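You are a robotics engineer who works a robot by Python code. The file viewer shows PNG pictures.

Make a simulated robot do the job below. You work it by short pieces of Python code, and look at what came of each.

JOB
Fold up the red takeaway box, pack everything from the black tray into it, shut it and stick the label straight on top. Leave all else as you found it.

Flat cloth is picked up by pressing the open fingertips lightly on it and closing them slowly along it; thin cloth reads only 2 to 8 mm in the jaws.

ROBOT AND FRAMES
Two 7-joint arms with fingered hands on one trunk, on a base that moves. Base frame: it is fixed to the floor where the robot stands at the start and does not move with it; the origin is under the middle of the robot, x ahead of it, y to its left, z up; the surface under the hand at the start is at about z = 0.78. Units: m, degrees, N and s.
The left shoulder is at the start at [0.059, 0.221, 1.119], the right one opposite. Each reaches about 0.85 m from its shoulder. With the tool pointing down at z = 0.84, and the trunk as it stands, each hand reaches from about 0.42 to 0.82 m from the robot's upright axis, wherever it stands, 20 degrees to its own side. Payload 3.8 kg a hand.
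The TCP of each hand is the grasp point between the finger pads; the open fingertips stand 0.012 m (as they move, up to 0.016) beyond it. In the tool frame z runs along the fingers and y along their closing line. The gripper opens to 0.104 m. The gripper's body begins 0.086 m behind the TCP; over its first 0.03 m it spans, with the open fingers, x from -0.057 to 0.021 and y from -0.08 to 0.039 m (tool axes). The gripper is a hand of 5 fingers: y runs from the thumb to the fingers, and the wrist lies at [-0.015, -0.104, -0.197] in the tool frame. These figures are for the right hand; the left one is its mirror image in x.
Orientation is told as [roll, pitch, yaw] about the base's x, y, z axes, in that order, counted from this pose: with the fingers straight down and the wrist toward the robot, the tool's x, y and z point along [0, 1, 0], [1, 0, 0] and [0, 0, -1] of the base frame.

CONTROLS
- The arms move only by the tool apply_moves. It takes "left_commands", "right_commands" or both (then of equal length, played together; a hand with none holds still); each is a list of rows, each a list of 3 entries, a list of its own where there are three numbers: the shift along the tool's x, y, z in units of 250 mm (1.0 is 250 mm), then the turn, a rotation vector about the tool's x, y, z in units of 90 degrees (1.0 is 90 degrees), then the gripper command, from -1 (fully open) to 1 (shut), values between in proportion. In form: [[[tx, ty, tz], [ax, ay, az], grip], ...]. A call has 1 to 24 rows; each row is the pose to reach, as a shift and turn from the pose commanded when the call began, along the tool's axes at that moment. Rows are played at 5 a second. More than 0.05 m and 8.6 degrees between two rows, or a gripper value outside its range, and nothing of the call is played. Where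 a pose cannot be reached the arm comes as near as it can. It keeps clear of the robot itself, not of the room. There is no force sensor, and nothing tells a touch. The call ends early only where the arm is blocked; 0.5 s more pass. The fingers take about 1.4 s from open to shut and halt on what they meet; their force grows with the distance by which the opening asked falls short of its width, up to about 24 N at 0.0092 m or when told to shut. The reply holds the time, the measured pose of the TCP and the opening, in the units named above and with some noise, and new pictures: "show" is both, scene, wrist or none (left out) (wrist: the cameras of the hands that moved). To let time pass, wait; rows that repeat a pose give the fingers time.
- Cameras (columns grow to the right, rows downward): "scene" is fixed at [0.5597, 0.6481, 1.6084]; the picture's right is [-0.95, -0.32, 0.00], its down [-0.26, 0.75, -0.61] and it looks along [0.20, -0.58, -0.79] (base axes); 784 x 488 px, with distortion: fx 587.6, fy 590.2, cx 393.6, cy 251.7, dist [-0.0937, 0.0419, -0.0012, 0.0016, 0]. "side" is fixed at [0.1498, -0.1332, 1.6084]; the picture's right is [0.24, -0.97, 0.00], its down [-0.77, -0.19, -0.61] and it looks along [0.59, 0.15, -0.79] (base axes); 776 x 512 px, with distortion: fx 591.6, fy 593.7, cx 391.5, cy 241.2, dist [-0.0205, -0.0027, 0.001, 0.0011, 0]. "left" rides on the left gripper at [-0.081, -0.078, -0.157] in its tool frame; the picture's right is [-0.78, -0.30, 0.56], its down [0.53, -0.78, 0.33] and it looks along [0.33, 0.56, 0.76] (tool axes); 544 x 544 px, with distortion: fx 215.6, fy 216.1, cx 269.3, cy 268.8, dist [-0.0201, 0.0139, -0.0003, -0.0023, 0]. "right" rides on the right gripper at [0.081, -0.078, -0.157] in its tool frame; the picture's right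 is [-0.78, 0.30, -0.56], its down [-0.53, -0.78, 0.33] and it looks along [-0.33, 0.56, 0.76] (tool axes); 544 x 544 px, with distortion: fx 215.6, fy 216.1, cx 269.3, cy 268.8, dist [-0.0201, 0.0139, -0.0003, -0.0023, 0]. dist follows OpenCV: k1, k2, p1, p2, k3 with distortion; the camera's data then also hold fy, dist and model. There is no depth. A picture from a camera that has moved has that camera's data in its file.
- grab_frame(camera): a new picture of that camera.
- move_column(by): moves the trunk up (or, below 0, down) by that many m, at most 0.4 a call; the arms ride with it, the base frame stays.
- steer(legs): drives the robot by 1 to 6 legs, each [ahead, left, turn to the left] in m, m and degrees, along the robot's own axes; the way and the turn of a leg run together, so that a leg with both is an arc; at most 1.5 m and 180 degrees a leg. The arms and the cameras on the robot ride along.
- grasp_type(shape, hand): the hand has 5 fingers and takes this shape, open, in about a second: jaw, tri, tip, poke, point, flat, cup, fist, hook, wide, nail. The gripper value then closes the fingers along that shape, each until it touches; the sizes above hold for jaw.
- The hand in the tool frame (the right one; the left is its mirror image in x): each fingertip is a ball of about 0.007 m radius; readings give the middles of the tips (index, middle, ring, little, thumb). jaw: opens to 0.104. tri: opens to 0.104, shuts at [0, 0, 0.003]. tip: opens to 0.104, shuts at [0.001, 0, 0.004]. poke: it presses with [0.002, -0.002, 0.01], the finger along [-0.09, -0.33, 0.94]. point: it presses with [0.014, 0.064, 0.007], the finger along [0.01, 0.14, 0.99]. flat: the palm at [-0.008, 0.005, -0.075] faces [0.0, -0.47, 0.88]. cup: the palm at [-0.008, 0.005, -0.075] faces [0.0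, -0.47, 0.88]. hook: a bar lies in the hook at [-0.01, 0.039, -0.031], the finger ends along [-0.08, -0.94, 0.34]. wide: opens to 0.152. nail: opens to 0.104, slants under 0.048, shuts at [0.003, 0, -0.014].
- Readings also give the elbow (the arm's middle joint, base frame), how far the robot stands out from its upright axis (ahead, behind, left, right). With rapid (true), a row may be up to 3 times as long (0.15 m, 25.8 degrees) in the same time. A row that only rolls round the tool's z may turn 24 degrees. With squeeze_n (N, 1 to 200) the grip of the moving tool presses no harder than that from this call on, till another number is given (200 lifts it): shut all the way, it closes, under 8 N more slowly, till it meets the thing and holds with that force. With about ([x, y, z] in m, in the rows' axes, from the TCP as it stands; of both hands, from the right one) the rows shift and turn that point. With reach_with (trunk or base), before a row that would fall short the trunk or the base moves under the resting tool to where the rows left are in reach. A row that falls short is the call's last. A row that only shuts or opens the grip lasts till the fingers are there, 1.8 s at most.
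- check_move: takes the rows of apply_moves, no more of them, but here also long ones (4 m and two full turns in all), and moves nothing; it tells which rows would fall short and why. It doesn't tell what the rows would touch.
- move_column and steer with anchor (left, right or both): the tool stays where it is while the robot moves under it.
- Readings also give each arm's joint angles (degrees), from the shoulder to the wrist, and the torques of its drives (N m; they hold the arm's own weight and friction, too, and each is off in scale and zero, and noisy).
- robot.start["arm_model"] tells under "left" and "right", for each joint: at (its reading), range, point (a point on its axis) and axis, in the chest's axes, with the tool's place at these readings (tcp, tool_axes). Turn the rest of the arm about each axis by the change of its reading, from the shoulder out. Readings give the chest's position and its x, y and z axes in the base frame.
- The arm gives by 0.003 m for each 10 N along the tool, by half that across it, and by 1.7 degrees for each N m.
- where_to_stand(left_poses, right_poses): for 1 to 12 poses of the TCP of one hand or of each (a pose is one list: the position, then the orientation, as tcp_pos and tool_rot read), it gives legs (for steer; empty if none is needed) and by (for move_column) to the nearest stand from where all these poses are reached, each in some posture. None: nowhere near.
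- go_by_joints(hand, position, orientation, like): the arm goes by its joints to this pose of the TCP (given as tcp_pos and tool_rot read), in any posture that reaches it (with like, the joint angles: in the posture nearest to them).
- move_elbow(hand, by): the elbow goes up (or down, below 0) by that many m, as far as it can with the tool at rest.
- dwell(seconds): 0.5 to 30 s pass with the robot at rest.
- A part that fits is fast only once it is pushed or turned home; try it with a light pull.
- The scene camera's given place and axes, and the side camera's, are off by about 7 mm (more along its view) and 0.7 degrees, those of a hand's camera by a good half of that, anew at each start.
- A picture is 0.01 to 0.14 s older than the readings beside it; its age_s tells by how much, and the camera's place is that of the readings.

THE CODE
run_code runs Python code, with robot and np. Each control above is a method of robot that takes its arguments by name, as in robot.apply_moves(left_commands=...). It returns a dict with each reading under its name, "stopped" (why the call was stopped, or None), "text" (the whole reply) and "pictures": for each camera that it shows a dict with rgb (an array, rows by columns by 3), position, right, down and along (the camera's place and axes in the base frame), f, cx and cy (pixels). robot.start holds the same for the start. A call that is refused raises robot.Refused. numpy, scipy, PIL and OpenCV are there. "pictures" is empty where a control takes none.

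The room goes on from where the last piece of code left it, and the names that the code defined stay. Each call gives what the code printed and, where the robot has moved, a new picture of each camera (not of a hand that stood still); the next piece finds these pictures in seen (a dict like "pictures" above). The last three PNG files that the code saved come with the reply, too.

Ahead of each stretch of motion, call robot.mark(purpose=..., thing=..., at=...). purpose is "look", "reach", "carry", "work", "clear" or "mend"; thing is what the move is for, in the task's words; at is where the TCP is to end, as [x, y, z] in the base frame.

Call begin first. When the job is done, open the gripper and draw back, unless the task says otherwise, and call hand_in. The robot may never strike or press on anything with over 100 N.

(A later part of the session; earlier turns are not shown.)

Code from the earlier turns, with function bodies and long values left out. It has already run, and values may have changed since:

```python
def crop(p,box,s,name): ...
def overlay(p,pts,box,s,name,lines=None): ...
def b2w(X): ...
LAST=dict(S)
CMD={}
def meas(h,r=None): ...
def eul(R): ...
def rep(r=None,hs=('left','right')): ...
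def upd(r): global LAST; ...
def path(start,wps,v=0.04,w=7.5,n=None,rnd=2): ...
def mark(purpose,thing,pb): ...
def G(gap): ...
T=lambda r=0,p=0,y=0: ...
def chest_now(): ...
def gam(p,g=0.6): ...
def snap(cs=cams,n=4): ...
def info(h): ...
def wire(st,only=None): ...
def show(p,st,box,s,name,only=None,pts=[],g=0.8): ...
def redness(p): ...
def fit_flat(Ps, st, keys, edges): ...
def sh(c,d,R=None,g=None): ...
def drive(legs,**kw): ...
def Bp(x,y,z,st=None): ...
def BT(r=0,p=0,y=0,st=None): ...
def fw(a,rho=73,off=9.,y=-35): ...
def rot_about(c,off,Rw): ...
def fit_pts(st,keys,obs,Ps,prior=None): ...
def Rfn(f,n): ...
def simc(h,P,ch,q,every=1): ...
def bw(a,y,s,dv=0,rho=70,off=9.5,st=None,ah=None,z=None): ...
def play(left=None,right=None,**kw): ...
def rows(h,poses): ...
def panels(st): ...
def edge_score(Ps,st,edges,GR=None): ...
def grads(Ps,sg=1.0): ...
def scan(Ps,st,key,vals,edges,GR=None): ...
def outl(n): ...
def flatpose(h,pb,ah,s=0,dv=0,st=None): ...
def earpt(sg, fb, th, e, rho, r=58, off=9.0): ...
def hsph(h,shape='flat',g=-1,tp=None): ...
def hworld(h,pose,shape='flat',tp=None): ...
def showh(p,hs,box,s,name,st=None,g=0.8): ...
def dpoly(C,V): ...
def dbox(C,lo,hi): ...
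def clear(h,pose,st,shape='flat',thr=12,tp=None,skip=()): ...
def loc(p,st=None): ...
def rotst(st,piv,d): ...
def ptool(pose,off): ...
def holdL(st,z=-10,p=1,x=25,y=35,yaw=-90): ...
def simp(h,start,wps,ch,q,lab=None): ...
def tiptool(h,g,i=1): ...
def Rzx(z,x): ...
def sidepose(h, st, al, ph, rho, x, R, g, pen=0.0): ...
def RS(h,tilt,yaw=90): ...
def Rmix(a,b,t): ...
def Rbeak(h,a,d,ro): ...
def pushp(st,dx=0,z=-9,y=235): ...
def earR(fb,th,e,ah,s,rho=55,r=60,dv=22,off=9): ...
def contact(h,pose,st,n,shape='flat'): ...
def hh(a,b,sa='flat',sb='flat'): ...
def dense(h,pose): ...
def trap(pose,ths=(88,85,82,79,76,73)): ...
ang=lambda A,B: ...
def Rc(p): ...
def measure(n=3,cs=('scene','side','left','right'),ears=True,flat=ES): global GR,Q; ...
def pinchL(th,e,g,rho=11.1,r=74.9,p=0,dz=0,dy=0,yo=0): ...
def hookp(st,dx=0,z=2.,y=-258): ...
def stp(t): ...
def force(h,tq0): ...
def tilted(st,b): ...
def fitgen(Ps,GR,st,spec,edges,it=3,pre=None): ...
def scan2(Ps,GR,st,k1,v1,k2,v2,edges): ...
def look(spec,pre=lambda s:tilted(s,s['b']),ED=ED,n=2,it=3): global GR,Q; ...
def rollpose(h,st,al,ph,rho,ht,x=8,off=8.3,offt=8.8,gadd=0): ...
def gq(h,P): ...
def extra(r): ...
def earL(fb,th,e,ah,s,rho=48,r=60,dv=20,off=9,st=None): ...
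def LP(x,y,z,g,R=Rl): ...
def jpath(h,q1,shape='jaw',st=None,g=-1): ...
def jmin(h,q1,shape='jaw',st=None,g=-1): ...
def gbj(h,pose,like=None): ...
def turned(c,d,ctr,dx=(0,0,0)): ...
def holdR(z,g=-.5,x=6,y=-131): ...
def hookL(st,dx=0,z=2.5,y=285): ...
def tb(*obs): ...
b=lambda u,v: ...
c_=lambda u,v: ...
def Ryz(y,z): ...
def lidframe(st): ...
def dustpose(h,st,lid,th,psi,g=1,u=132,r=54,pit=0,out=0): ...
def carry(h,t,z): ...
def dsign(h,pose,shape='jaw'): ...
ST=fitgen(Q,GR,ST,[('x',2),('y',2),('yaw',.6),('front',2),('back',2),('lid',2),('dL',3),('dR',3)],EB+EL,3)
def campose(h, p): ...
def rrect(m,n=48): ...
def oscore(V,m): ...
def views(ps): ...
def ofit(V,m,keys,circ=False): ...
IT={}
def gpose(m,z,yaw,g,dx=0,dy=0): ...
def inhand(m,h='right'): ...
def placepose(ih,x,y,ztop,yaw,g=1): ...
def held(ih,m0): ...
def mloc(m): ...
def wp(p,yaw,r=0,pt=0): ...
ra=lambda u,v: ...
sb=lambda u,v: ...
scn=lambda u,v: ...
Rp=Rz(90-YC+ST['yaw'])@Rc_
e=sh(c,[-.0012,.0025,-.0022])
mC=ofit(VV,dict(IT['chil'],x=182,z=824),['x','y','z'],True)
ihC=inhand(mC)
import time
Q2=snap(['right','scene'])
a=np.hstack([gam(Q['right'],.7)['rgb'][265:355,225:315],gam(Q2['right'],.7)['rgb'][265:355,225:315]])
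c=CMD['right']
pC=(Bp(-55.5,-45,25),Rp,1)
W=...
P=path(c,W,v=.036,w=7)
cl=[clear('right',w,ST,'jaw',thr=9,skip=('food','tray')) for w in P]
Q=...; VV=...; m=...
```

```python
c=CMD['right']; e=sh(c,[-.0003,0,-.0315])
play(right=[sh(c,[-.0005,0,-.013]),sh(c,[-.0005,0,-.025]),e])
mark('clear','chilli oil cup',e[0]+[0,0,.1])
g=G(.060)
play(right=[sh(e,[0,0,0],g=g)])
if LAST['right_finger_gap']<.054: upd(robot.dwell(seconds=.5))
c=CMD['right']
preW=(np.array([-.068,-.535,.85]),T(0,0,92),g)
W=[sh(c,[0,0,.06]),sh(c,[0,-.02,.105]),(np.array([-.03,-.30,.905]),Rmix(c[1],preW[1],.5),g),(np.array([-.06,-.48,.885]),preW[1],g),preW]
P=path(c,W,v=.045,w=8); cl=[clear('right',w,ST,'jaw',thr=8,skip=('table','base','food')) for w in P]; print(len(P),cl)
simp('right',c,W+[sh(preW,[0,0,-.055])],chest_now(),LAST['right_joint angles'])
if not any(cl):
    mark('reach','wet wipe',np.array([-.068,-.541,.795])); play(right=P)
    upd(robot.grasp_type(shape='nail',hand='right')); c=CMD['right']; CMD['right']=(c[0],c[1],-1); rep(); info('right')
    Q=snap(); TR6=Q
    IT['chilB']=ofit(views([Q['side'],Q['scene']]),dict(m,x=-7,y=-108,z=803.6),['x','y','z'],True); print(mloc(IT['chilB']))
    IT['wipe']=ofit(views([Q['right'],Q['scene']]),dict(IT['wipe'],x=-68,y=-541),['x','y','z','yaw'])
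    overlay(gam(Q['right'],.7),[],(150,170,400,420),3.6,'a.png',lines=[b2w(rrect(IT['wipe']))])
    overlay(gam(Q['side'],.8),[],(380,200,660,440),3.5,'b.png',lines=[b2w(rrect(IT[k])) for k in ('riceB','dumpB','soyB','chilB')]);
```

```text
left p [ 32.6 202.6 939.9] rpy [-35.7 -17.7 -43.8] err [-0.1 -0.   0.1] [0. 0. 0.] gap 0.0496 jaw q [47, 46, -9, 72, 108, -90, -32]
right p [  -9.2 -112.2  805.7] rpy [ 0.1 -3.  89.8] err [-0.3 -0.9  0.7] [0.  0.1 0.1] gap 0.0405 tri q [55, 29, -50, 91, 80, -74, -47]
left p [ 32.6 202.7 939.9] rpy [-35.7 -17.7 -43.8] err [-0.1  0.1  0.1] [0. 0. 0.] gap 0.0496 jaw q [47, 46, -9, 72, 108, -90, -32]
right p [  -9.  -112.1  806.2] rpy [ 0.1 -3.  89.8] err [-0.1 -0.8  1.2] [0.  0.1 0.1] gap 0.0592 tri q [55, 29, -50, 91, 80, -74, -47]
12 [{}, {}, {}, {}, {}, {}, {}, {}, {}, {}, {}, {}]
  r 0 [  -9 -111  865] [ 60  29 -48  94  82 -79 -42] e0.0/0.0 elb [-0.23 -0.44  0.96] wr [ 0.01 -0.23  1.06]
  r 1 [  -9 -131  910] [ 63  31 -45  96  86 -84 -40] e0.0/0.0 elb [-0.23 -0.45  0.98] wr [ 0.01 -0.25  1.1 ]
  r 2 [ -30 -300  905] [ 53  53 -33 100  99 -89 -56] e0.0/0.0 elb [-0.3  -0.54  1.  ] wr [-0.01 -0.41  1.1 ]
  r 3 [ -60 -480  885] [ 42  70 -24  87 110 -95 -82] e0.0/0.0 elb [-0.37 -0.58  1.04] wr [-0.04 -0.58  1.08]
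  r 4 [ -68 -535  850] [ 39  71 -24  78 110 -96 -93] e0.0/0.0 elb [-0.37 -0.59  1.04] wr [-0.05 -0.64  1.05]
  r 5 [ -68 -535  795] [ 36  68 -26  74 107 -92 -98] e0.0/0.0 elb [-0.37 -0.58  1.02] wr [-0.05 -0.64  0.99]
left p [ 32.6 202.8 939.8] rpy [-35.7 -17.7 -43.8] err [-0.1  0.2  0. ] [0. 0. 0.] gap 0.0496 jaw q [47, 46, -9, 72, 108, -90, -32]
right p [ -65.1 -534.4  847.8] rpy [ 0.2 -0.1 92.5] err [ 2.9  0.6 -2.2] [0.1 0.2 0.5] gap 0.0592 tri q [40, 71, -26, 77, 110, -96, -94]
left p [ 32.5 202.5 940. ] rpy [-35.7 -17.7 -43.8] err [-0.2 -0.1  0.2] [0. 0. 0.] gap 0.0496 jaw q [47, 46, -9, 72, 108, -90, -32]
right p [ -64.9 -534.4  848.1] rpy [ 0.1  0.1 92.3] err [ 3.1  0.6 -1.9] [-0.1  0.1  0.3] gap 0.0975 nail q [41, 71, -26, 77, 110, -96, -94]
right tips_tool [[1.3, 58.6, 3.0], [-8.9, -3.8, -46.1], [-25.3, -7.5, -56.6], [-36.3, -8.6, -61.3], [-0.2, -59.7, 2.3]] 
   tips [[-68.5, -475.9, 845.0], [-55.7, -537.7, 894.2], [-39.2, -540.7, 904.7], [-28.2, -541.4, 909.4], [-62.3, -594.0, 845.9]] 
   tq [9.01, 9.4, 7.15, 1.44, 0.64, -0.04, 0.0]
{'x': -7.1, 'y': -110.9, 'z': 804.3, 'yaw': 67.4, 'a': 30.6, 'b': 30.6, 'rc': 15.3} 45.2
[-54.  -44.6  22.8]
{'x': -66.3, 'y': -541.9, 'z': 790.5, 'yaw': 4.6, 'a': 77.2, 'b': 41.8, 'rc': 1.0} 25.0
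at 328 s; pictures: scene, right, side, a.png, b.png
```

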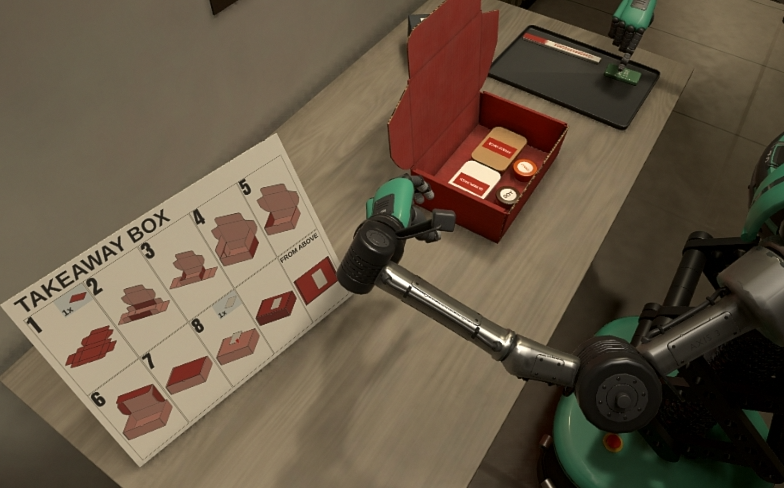

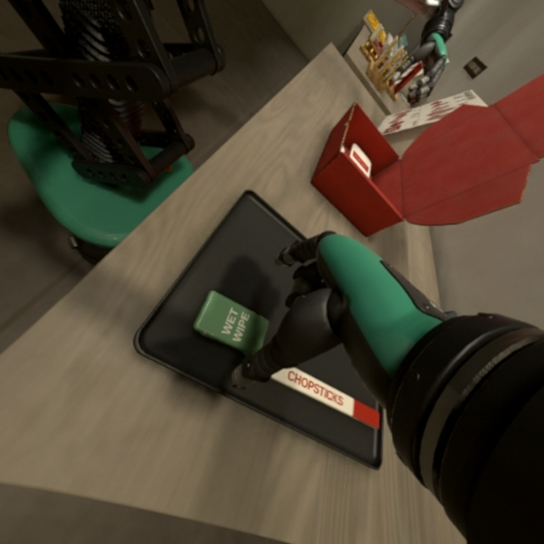

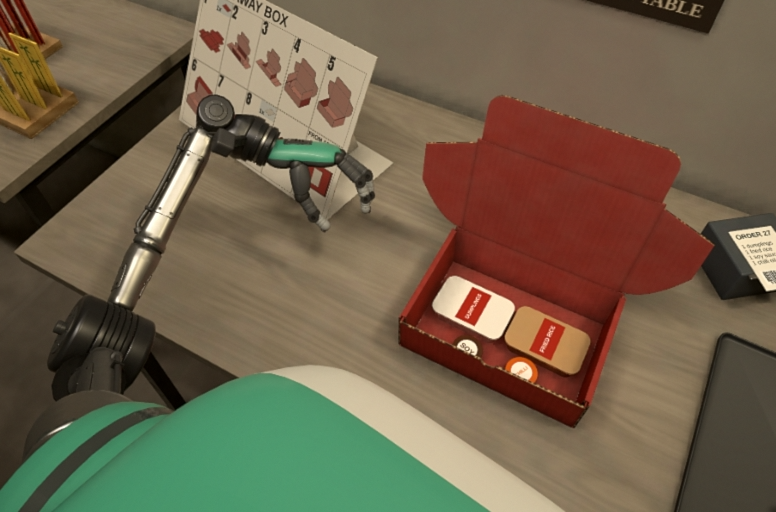

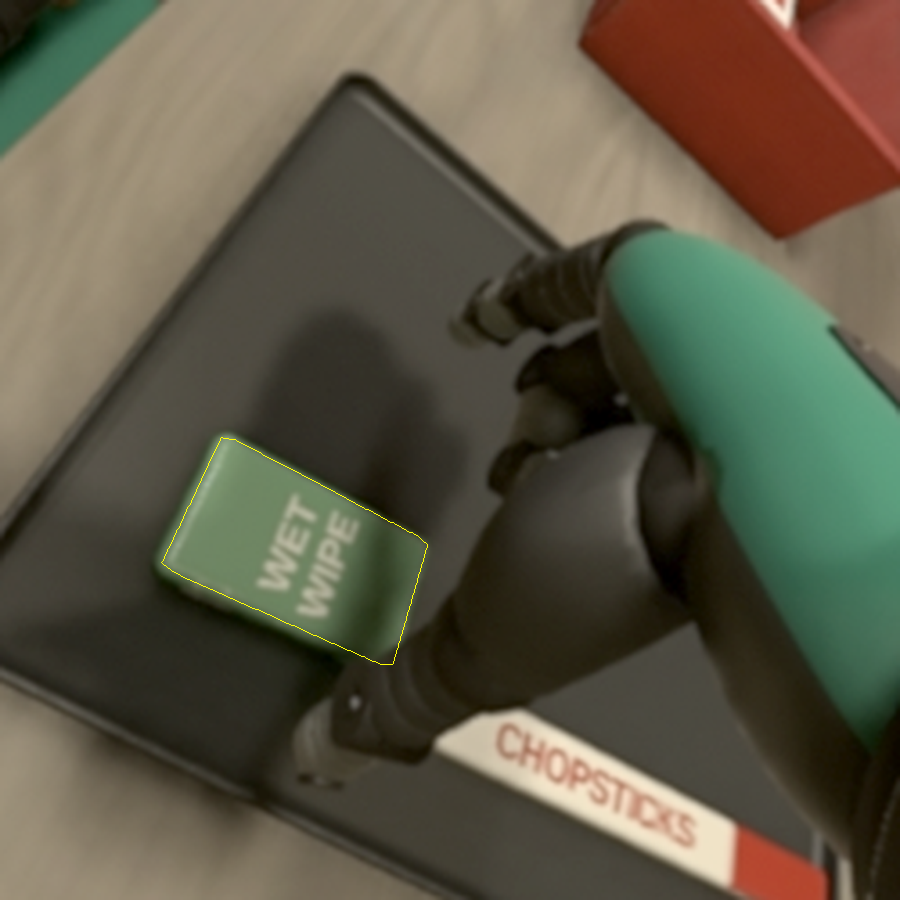

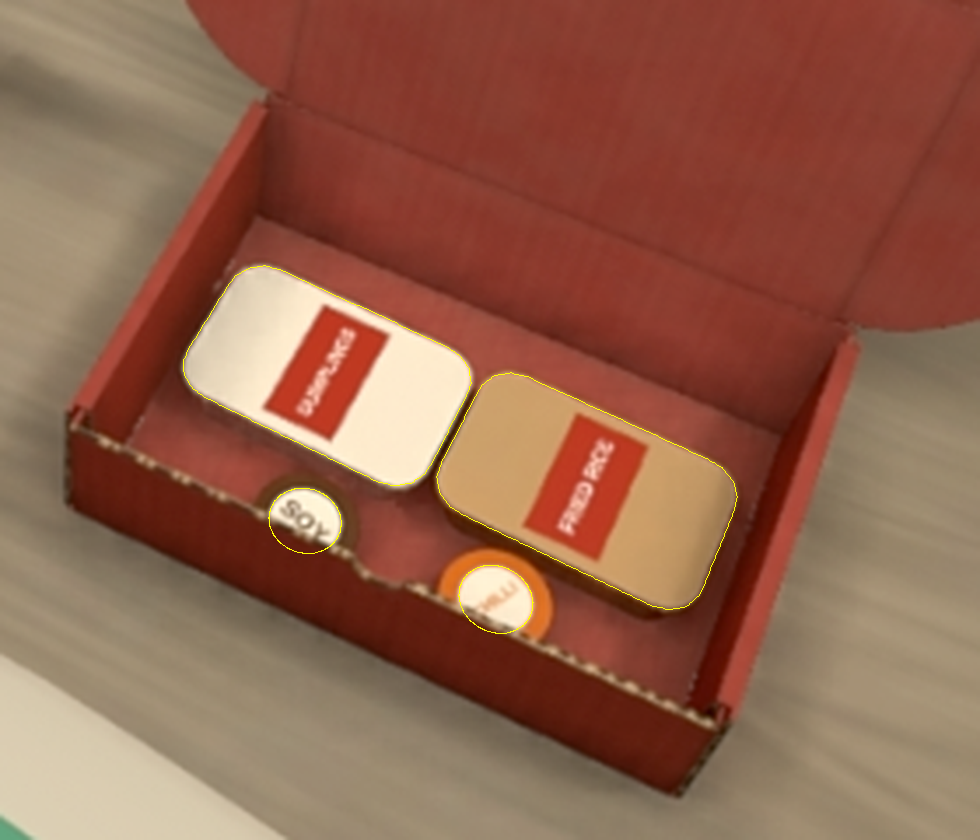

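```python
IT['chop']=ofit(views([Q['right'],Q['scene']]),dict(IT['chop'],x=96,y=-553,z=790.5,yaw=3),['x','y','z','yaw','a','b'])
g=G(.052)
gW=(np.array([-.0663-.001,-.5419,.797]),T(0,0,94.6),g)
P=[sh(gW,[0,.004,.042]),sh(gW,[0,.002,.032]),sh(gW,[0,0,.022]),sh(gW,[0,0,.013]),sh(gW,[0,0,.007])]
play(right=P); info('right')
Q=snap(['right','scene']); m=ofit(views([Q['right'],Q['scene']]),IT['wipe'],['x','y','yaw'])
overlay(gam(Q['right'],.6),[],(180,200,380,400),4.5,'a.png',lines=[b2w(rrect(m))]); crop(gam(Q['scene'],.6),(590,30,660,100),12,'b.png');
```

```text
{'x': 98.1, 'y': -559.6, 'z': 789.2, 'yaw': 1.7, 'a': 196.7, 'b': 22.1, 'rc': 1.0} 41.2
left p [ 32.5 202.6 940. ] rpy [-35.7 -17.7 -43.8] err [-0.2 -0.1  0.2] [0. 0. 0.] gap 0.0496 jaw q [47, 46, -9, 72, 108, -90, -32]
right p [ -64.2 -542.2  806. ] rpy [ 0.2  0.3 94.9] err [ 3.1 -0.3  2. ] [-0.3  0.2  0.3] gap 0.0536 nail q [40, 67, -28, 71, 106, -96, -101]
right tips_tool [[0.2, 31.2, -11.2], [-9.2, -3.9, -47.7], [-25.3, -7.5, -56.6], [-36.3, -8.6, -61.3], [0.4, -32.4, -9.1]] 
   tips [[-67.0, -511.1, 817.0], [-54.5, -545.1, 853.7], [-38.2, -547.2, 862.5], [-27.1, -547.4, 867.2], [-61.8, -574.5, 815.3]] 
   tq [9.6, 9.45, 6.81, 1.82, 0.65, -0.12, 0.03]
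{'x': -66.1, 'y': -540.7, 'z': 790.5, 'yaw': 6.1, 'a': 77.2, 'b': 41.8, 'rc': 1.0} 23.7
at 331 s; pictures: scene, right, side, a.png, b.png
```

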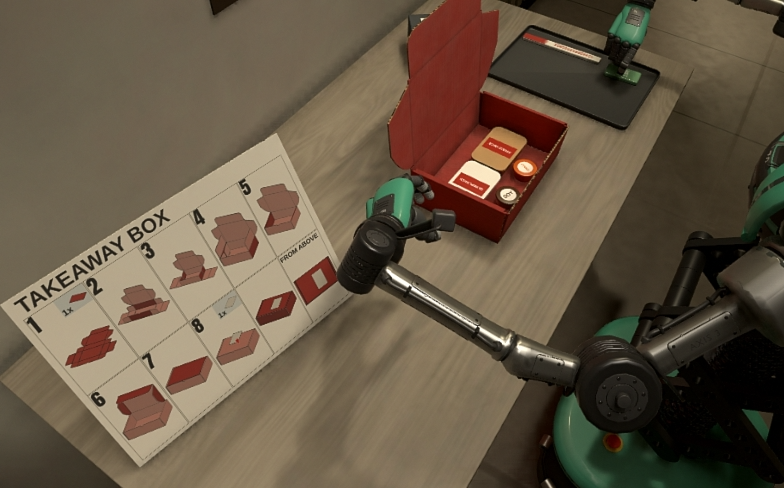

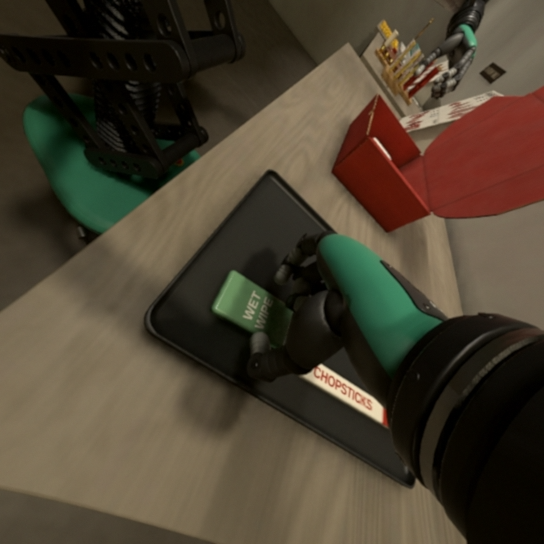

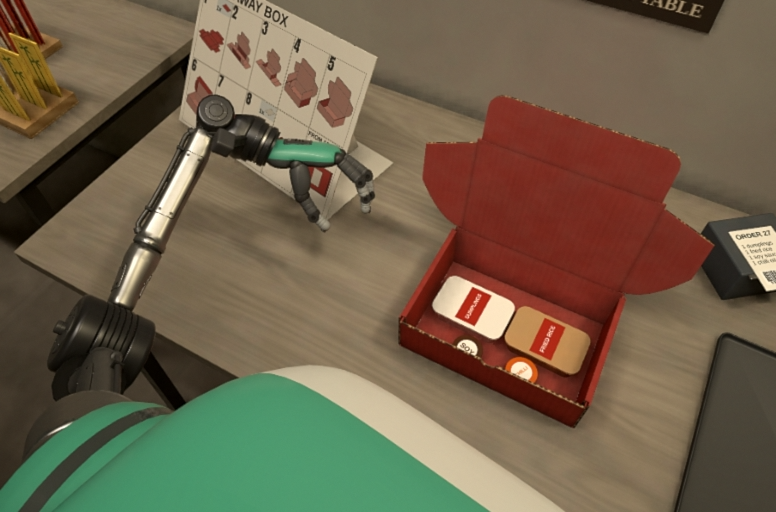

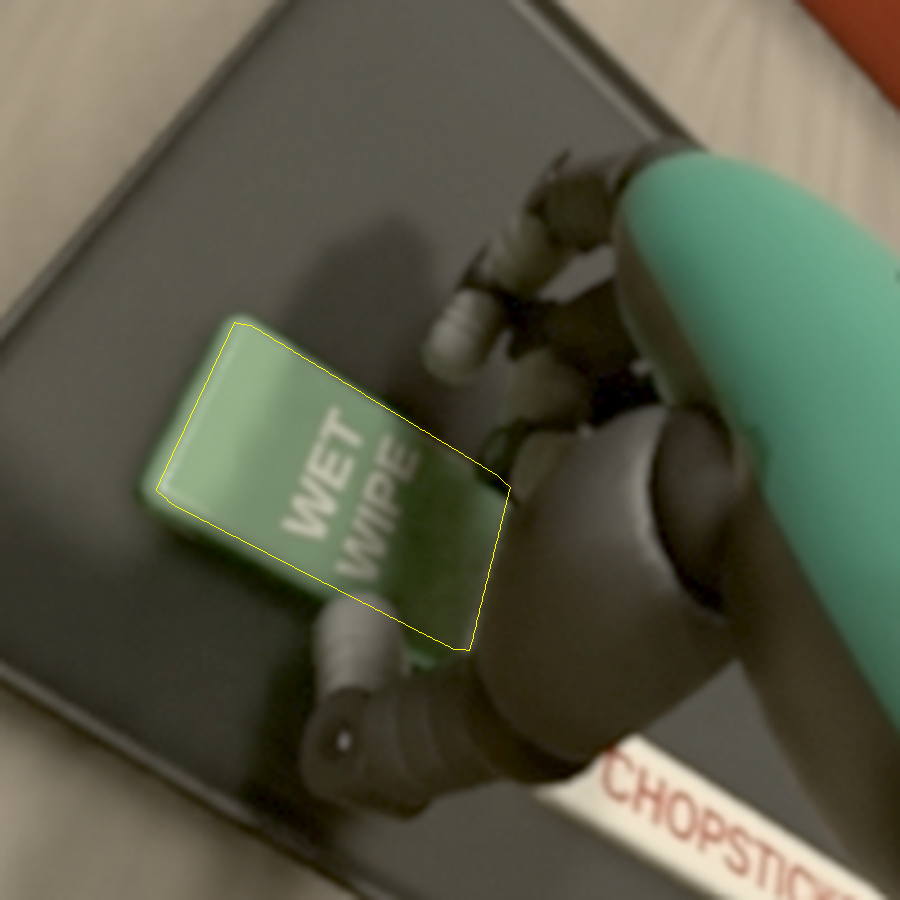

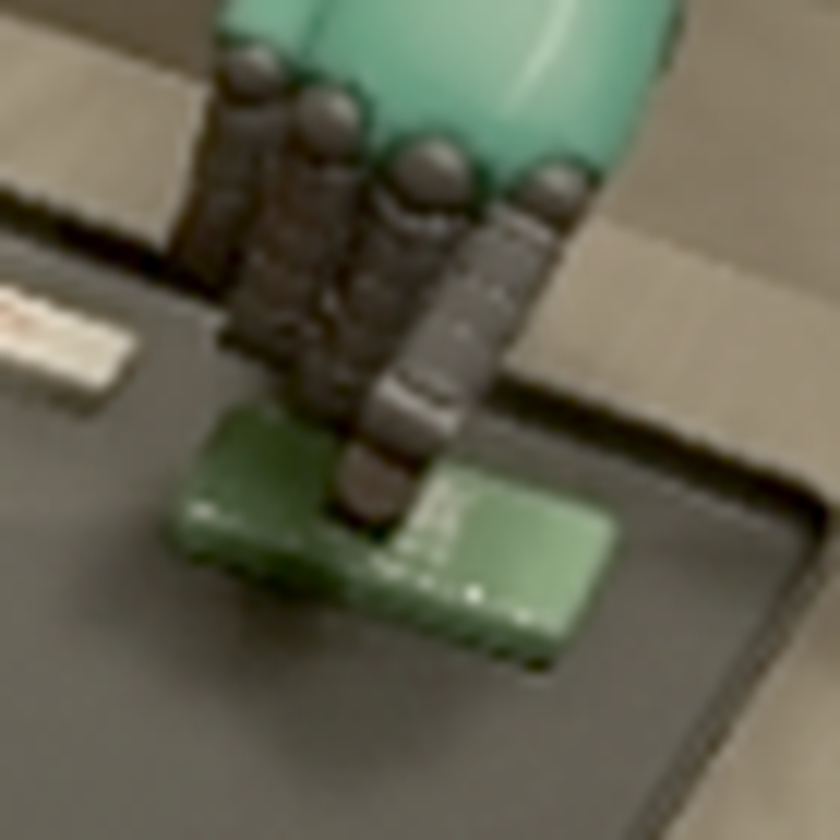

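```python
c=CMD['right']; tq0=np.array(LAST['right_joint torques'])
d=np.array([-.002,.0015,0])
play(right=[sh(c,d+[0,0,-.010]),sh(c,d+[0,0,-.019]),sh(c,d+[0,0,-.0255])]); info('right'); print(force('right',tq0))
Q=snap(['right','scene'])
crop(gam(Q['right'],.6),(180,200,380,400),4.5,'a.png'); crop(gam(Q['scene'],.6),(590,30,660,100),12,'b.png');
```

```text
left p [ 32.4 202.8 940. ] rpy [-35.7 -17.7 -43.8] err [-0.3  0.1  0.2] [0. 0. 0.] gap 0.0496 jaw q [47, 46, -10, 72, 108, -90, -32]
right p [ -66.4 -541.1  782.3] rpy [ 0.1  0.3 94.9] err [ 2.9 -0.7  3.8] [-0.3  0.1  0.3] gap 0.0521 nail q [38, 66, -28, 70, 105, -94, -103]
right tips_tool [[0.2, 33.0, -11.2], [-9.3, -3.2, -46.4], [-25.2, -6.4, -54.7], [-35.6, -8.9, -61.3], [-0.9, -34.1, -11.9]] 
   tips [[-69.4, -508.1, 793.3], [-56.8, -543.2, 828.7], [-40.7, -545.0, 837.0], [-30.1, -546.6, 843.6], [-62.6, -574.9, 794.4]] 
   tq [8.31, 9.65, 6.03, 1.67, 0.43, -0.16, 0.02]
[-1.5 -0.4 -1.6]
at 333 s; pictures: scene, right, side, a.png, b.png
```

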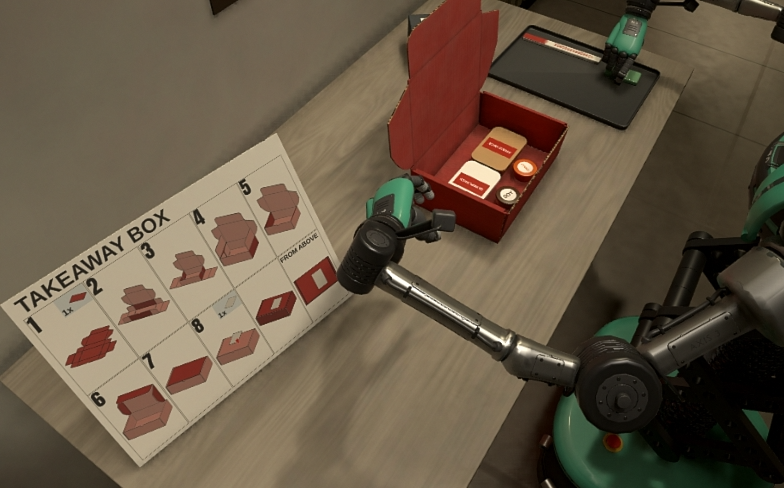

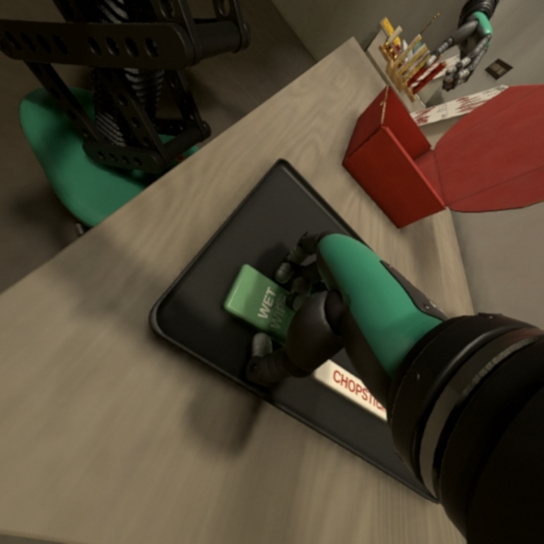

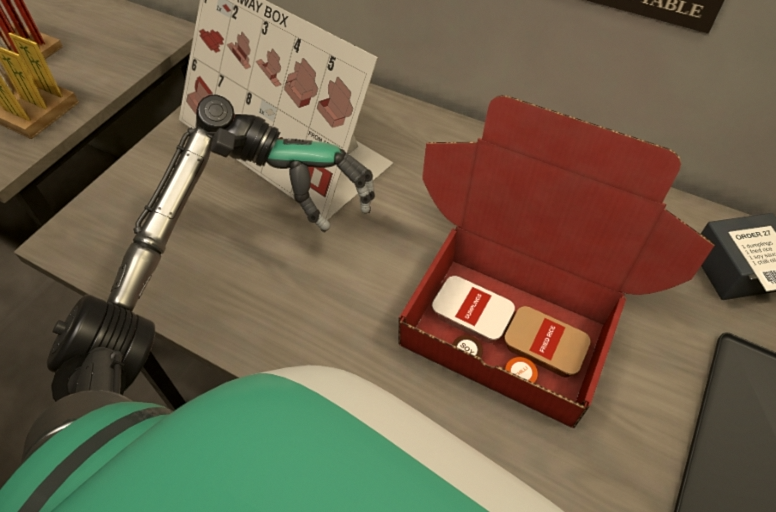

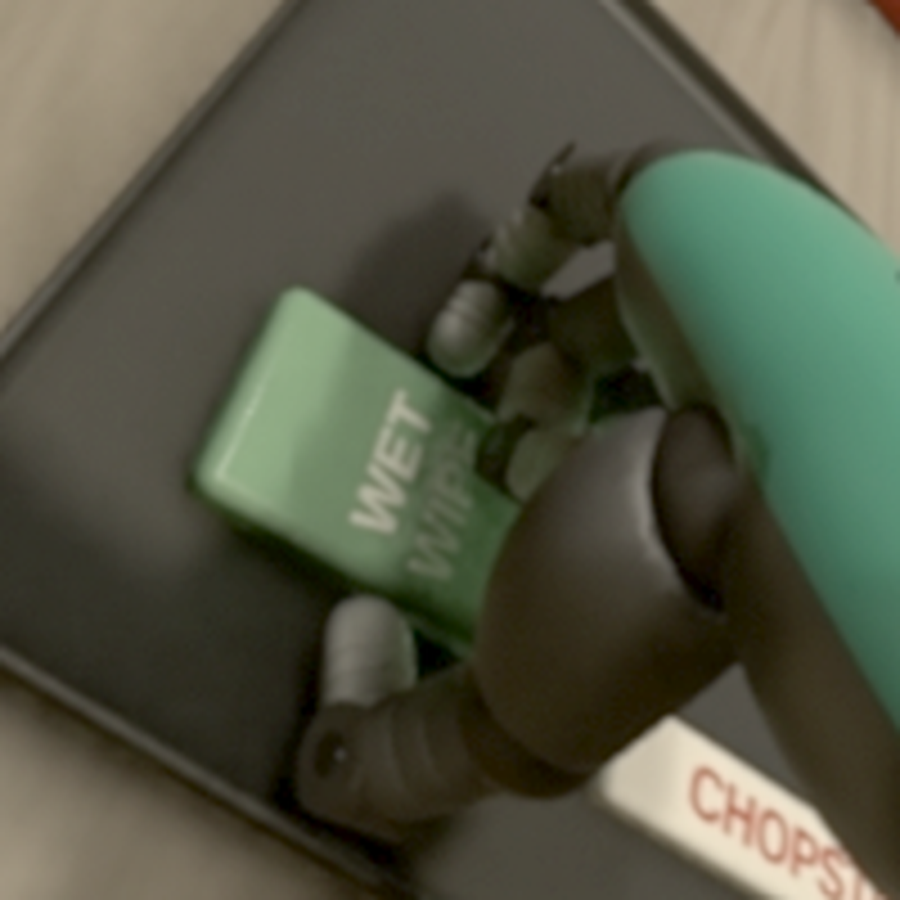

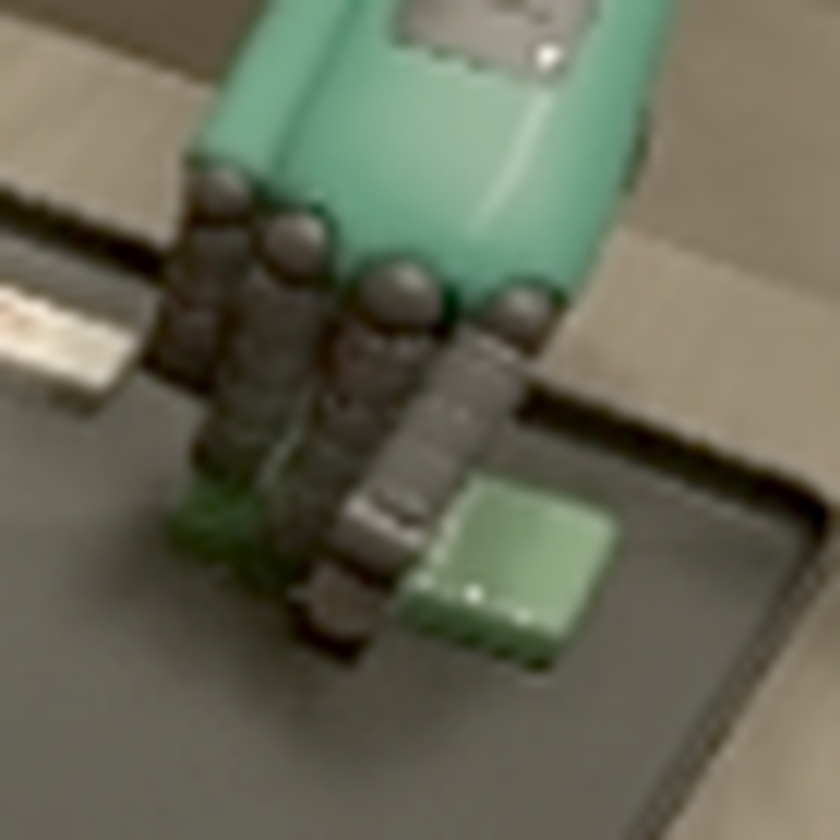

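```python
c=CMD['right']; e=sh(c,[0,0,-.0015],g=1)
play(right=[e,e],squeeze_n=5); info('right'); zW=meas('right')[0][2]
mark('carry','wet wipe',Bp(-4,62,28))
play(right=[sh(e,[0,0,z]) for z in (.008,.016,.024)]); info('right')
Q=snap(['right','scene']); mW=ofit(views([Q['right'],Q['scene']]),dict(m,z=810),['x','y','z','yaw']); ihW=inhand(mW); print(np.round(ihW[0]*1000,1))
overlay(gam(Q['right'],.6),[],(180,200,380,400),4.5,'a.png',lines=[b2w(rrect(mW))]); overlay(gam(Q['scene'],.6),[],(590,30,660,100),12,'b.png',lines=[b2w(rrect(mW))]);
```

```text
left p [ 32.4 202.7 940. ] rpy [-35.7 -17.7 -43.8] err [-0.3  0.   0.2] [0. 0. 0.] gap 0.0496 jaw q [47, 46, -9, 72, 108, -90, -32]
right p [ -66.4 -541.3  779.1] rpy [ 0.1  0.3 94.9] err [ 2.9 -0.9  2.1] [-0.3  0.1  0.3] gap 0.0423 nail q [39, 65, -29, 69, 105, -94, -103]
right tips_tool [[1.3, 27.8, -13.2], [-9.3, -3.2, -46.4], [-24.9, -6.9, -56.0], [-35.6, -8.9, -61.3], [1.6, -28.7, -14.7]] 
   tips [[-70.0, -513.6, 792.2], [-56.8, -543.4, 825.5], [-40.9, -545.7, 835.1], [-30.1, -546.8, 840.4], [-65.5, -569.9, 794.0]] 
   tq [8.83, 9.94, 6.62, 2.04, 0.65, -0.11, -0.01]
left p [ 32.5 202.6 940. ] rpy [-35.7 -17.7 -43.8] err [-0.2 -0.1  0.2] [0. 0. 0.] gap 0.0496 jaw q [47, 46, -9, 72, 108, -90, -32]
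right p [ -68.9 -540.7  802.1] rpy [ 0.1  0.4 94.9] err [ 0.4 -0.3  1.1] [-0.4  0.1  0.3] gap 0.0411 nail q [39, 67, -27, 72, 106, -95, -101]
right tips_tool [[2.0, 27.9, -14.9], [-8.8, -2.5, -56.8], [-24.4, -6.2, -63.3], [-36.0, -6.9, -68.9], [1.7, -27.9, -15.5]] 
   tips [[-73.3, -512.9, 816.8], [-59.9, -542.0, 858.9], [-44.0, -544.3, 865.4], [-32.4, -544.0, 871.0], [-68.2, -568.5, 817.8]] 
   tq [9.84, 9.16, 6.86, 1.43, 0.66, -0.22, 0.03]
{'x': -67.7, 'y': -539.8, 'z': 812.6, 'yaw': 6.1, 'a': 77.2, 'b': 41.8, 'rc': 1.0} 18.8
[ -1.2   0.7 -10.5]
at 334 s; pictures: scene, right, side, a.png, b.png
```

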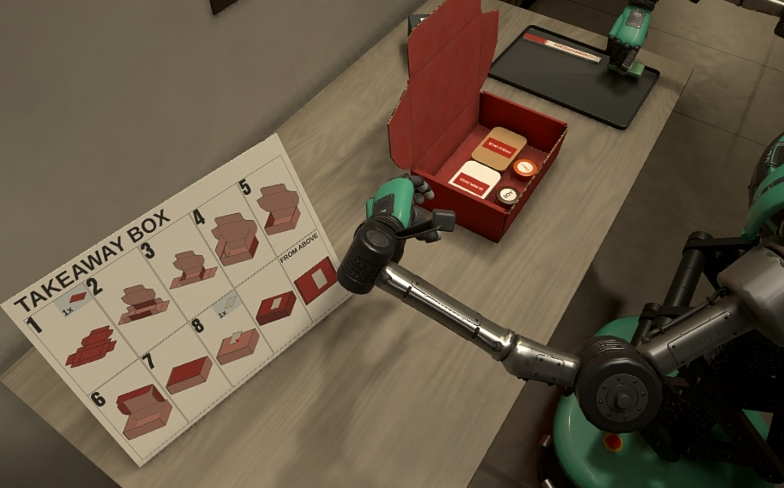

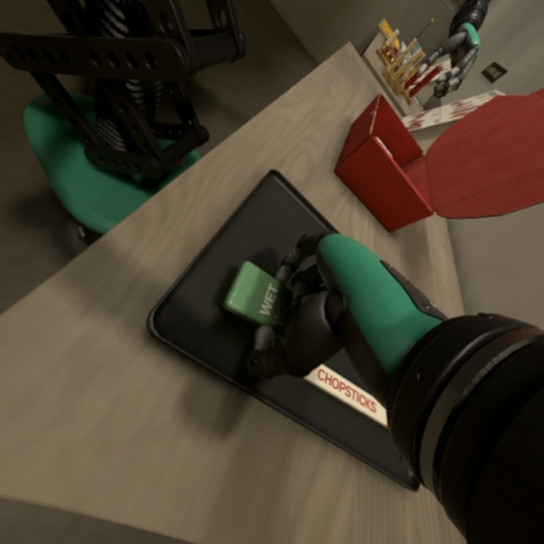

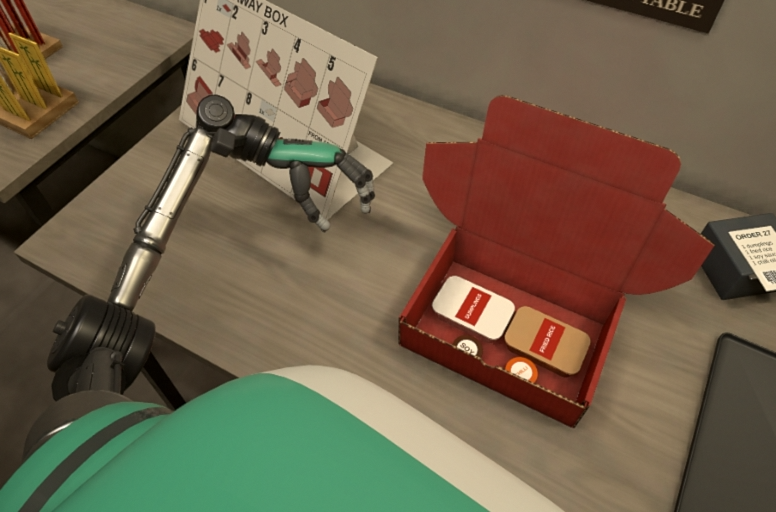

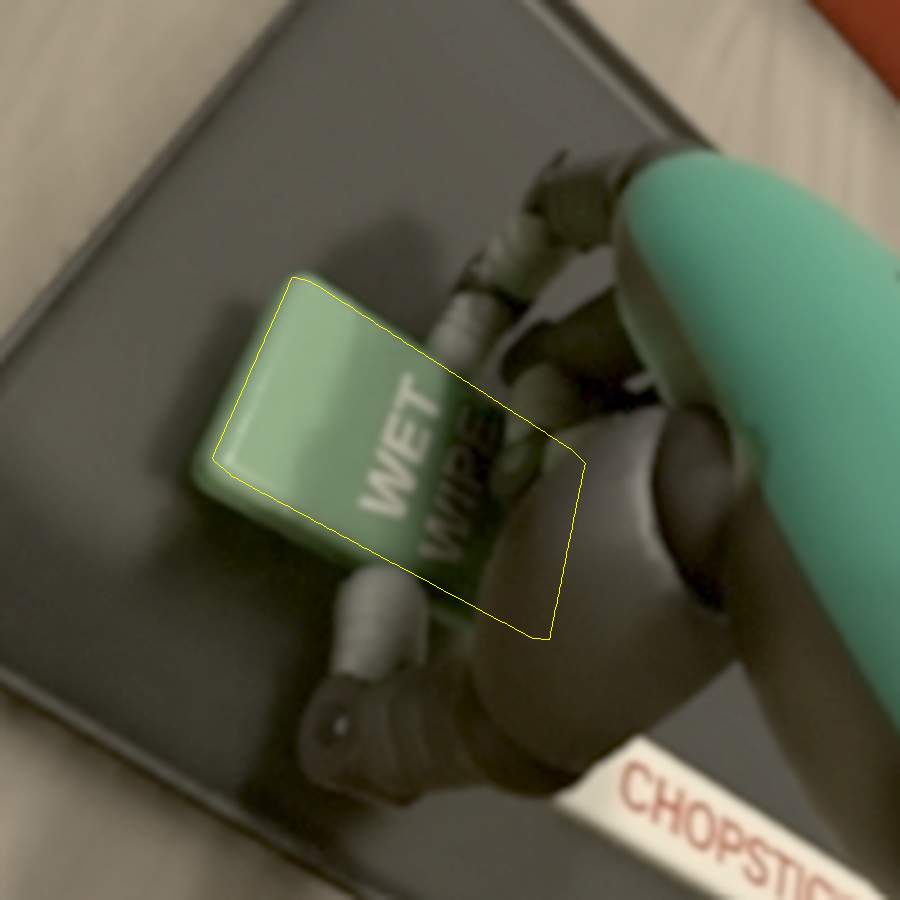

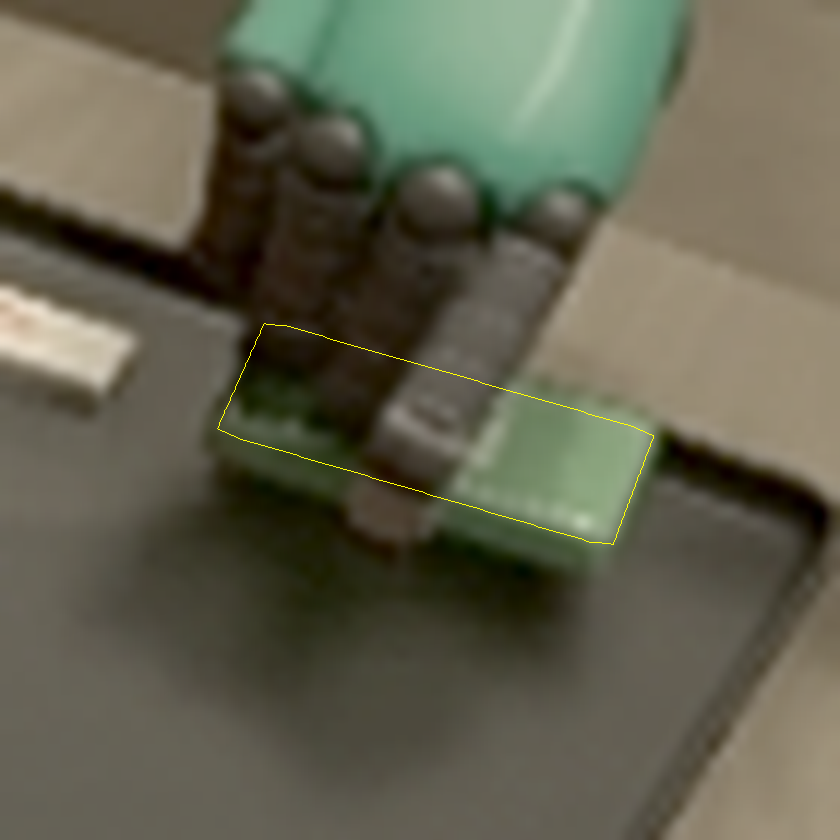

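```python
c=CMD['right']
RW=T(0,0,-2.5)
pW=(Bp(-3,62,0)*[1,1,0]+[0,0,.8055],RW,1)
W=[sh(c,[0,0.01,.05]),(np.array([-.04,-.40,.885]),Rmix(c[1],RW,.3),1),(np.array([.02,-.20,.895]),Rmix(c[1],RW,.7),1),sh(pW,[0,-.015,.085]),sh(pW,[0,0,.045]),sh(pW,[0,0,.02])]
P=path(c,W,v=.036,w=7)+[sh(pW,[0,0,.008]),sh(pW,[0,0,.002])]; cl=[clear('right',w,ST,'jaw',thr=7,skip=('food','tray')) for w in P]; print(len(P),cl,np.round([loc(w[0]) for w in P[-7:]]))
simp('right',c,W,chest_now(),LAST['right_joint angles'])
if not any(cl):
    mark('carry','wet wipe',pW[0]); play(right=P); info('right')
    Q=snap(); m=held(ihW,mW); print(mloc(m))
    overlay(gam(Q['right'],.6),[],(150,170,400,420),3.6,'a.png',lines=[b2w(rrect(m))]); overlay(gam(Q['scene'],.7),[],(420,110,560,230),7,'b.png',lines=[b2w(rrect(m))]);
```

```text
20 [{}, {}, {}, {}, {}, {}, {}, {}, {}, {}, {}, {}, {}, {}, {}, {}, {}, {}, {}, {}] [[-13. -34. 111.]
 [ -9.   1. 109.]
 [ -5.  35. 102.]
 [ -3.  58.  79.]
 [ -3.  62.  44.]
 [ -3.  62.  32.]
 [ -3.  62.  26.]]
  r 0 [ -69 -530  851] [ 40  71 -25  78 109 -97 -95] e0.0/0.0 elb [-0.37 -0.58  1.04] wr [-0.05 -0.63  1.05]
  r 1 [ -40 -400  885] [ 36  74 -24 105 104 -70 -48] e0.0/0.0 elb [-0.39 -0.59  1.05] wr [-0.07 -0.5   1.08]
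  r 2 [  20 -200  895] [ 56  42 -45 114  49 -79  26] e0.0/0.0 elb [-0.27 -0.49  0.98] wr [-0.07 -0.26  1.09]
  r 3 [ 45 -20 890] [ 68   5 -60  90  20 -98  62] e0.0/0.0 elb [-0.19 -0.31  0.98] wr [-0.06 -0.03  1.09]
  r 4 [ 45  -5 850] [ 65   3 -64  86  17 -93  64] e0.0/0.0 elb [-0.2  -0.3   0.97] wr [-0.06 -0.02  1.05]
  r 5 [ 45  -5 826] [ 63   3 -65  85  16 -90  65] e0.2/0.2 elb [-0.2  -0.3   0.96] wr [-0.06 -0.02  1.02]
left p [ 32.6 202.8 939.8] rpy [-35.7 -17.7 -43.8] err [-0.1  0.2  0. ] [0. 0. 0.] gap 0.0496 jaw q [47, 46, -10, 72, 108, -90, -32]
right p [ 44.1  -4.5 805.6] rpy [ 0.  -0.1 -2.3] err [-0.4  0.1 -1.9] [-0.  -0.1  0.2] gap 0.0408 nail q [62, 3, -66, 84, 14, -88, 65]
right tips_tool [[1.6, 28.4, -14.0], [-8.8, -1.7, -57.3], [-24.7, -4.9, -63.8], [-36.0, -6.9, -68.9], [0.9, -27.6, -14.2]] 
   tips [[72.5, -4.0, 819.6], [42.0, -13.2, 862.9], [38.1, -29.0, 869.4], [35.7, -40.2, 874.5], [16.6, -2.5, 819.8]] 
   tq [13.51, -4.19, 5.76, 4.6, -0.64, 0.35, -0.03]
[-2.8 60.8 34.6]
at 339 s; pictures: scene, right, side, a.png, b.png
```

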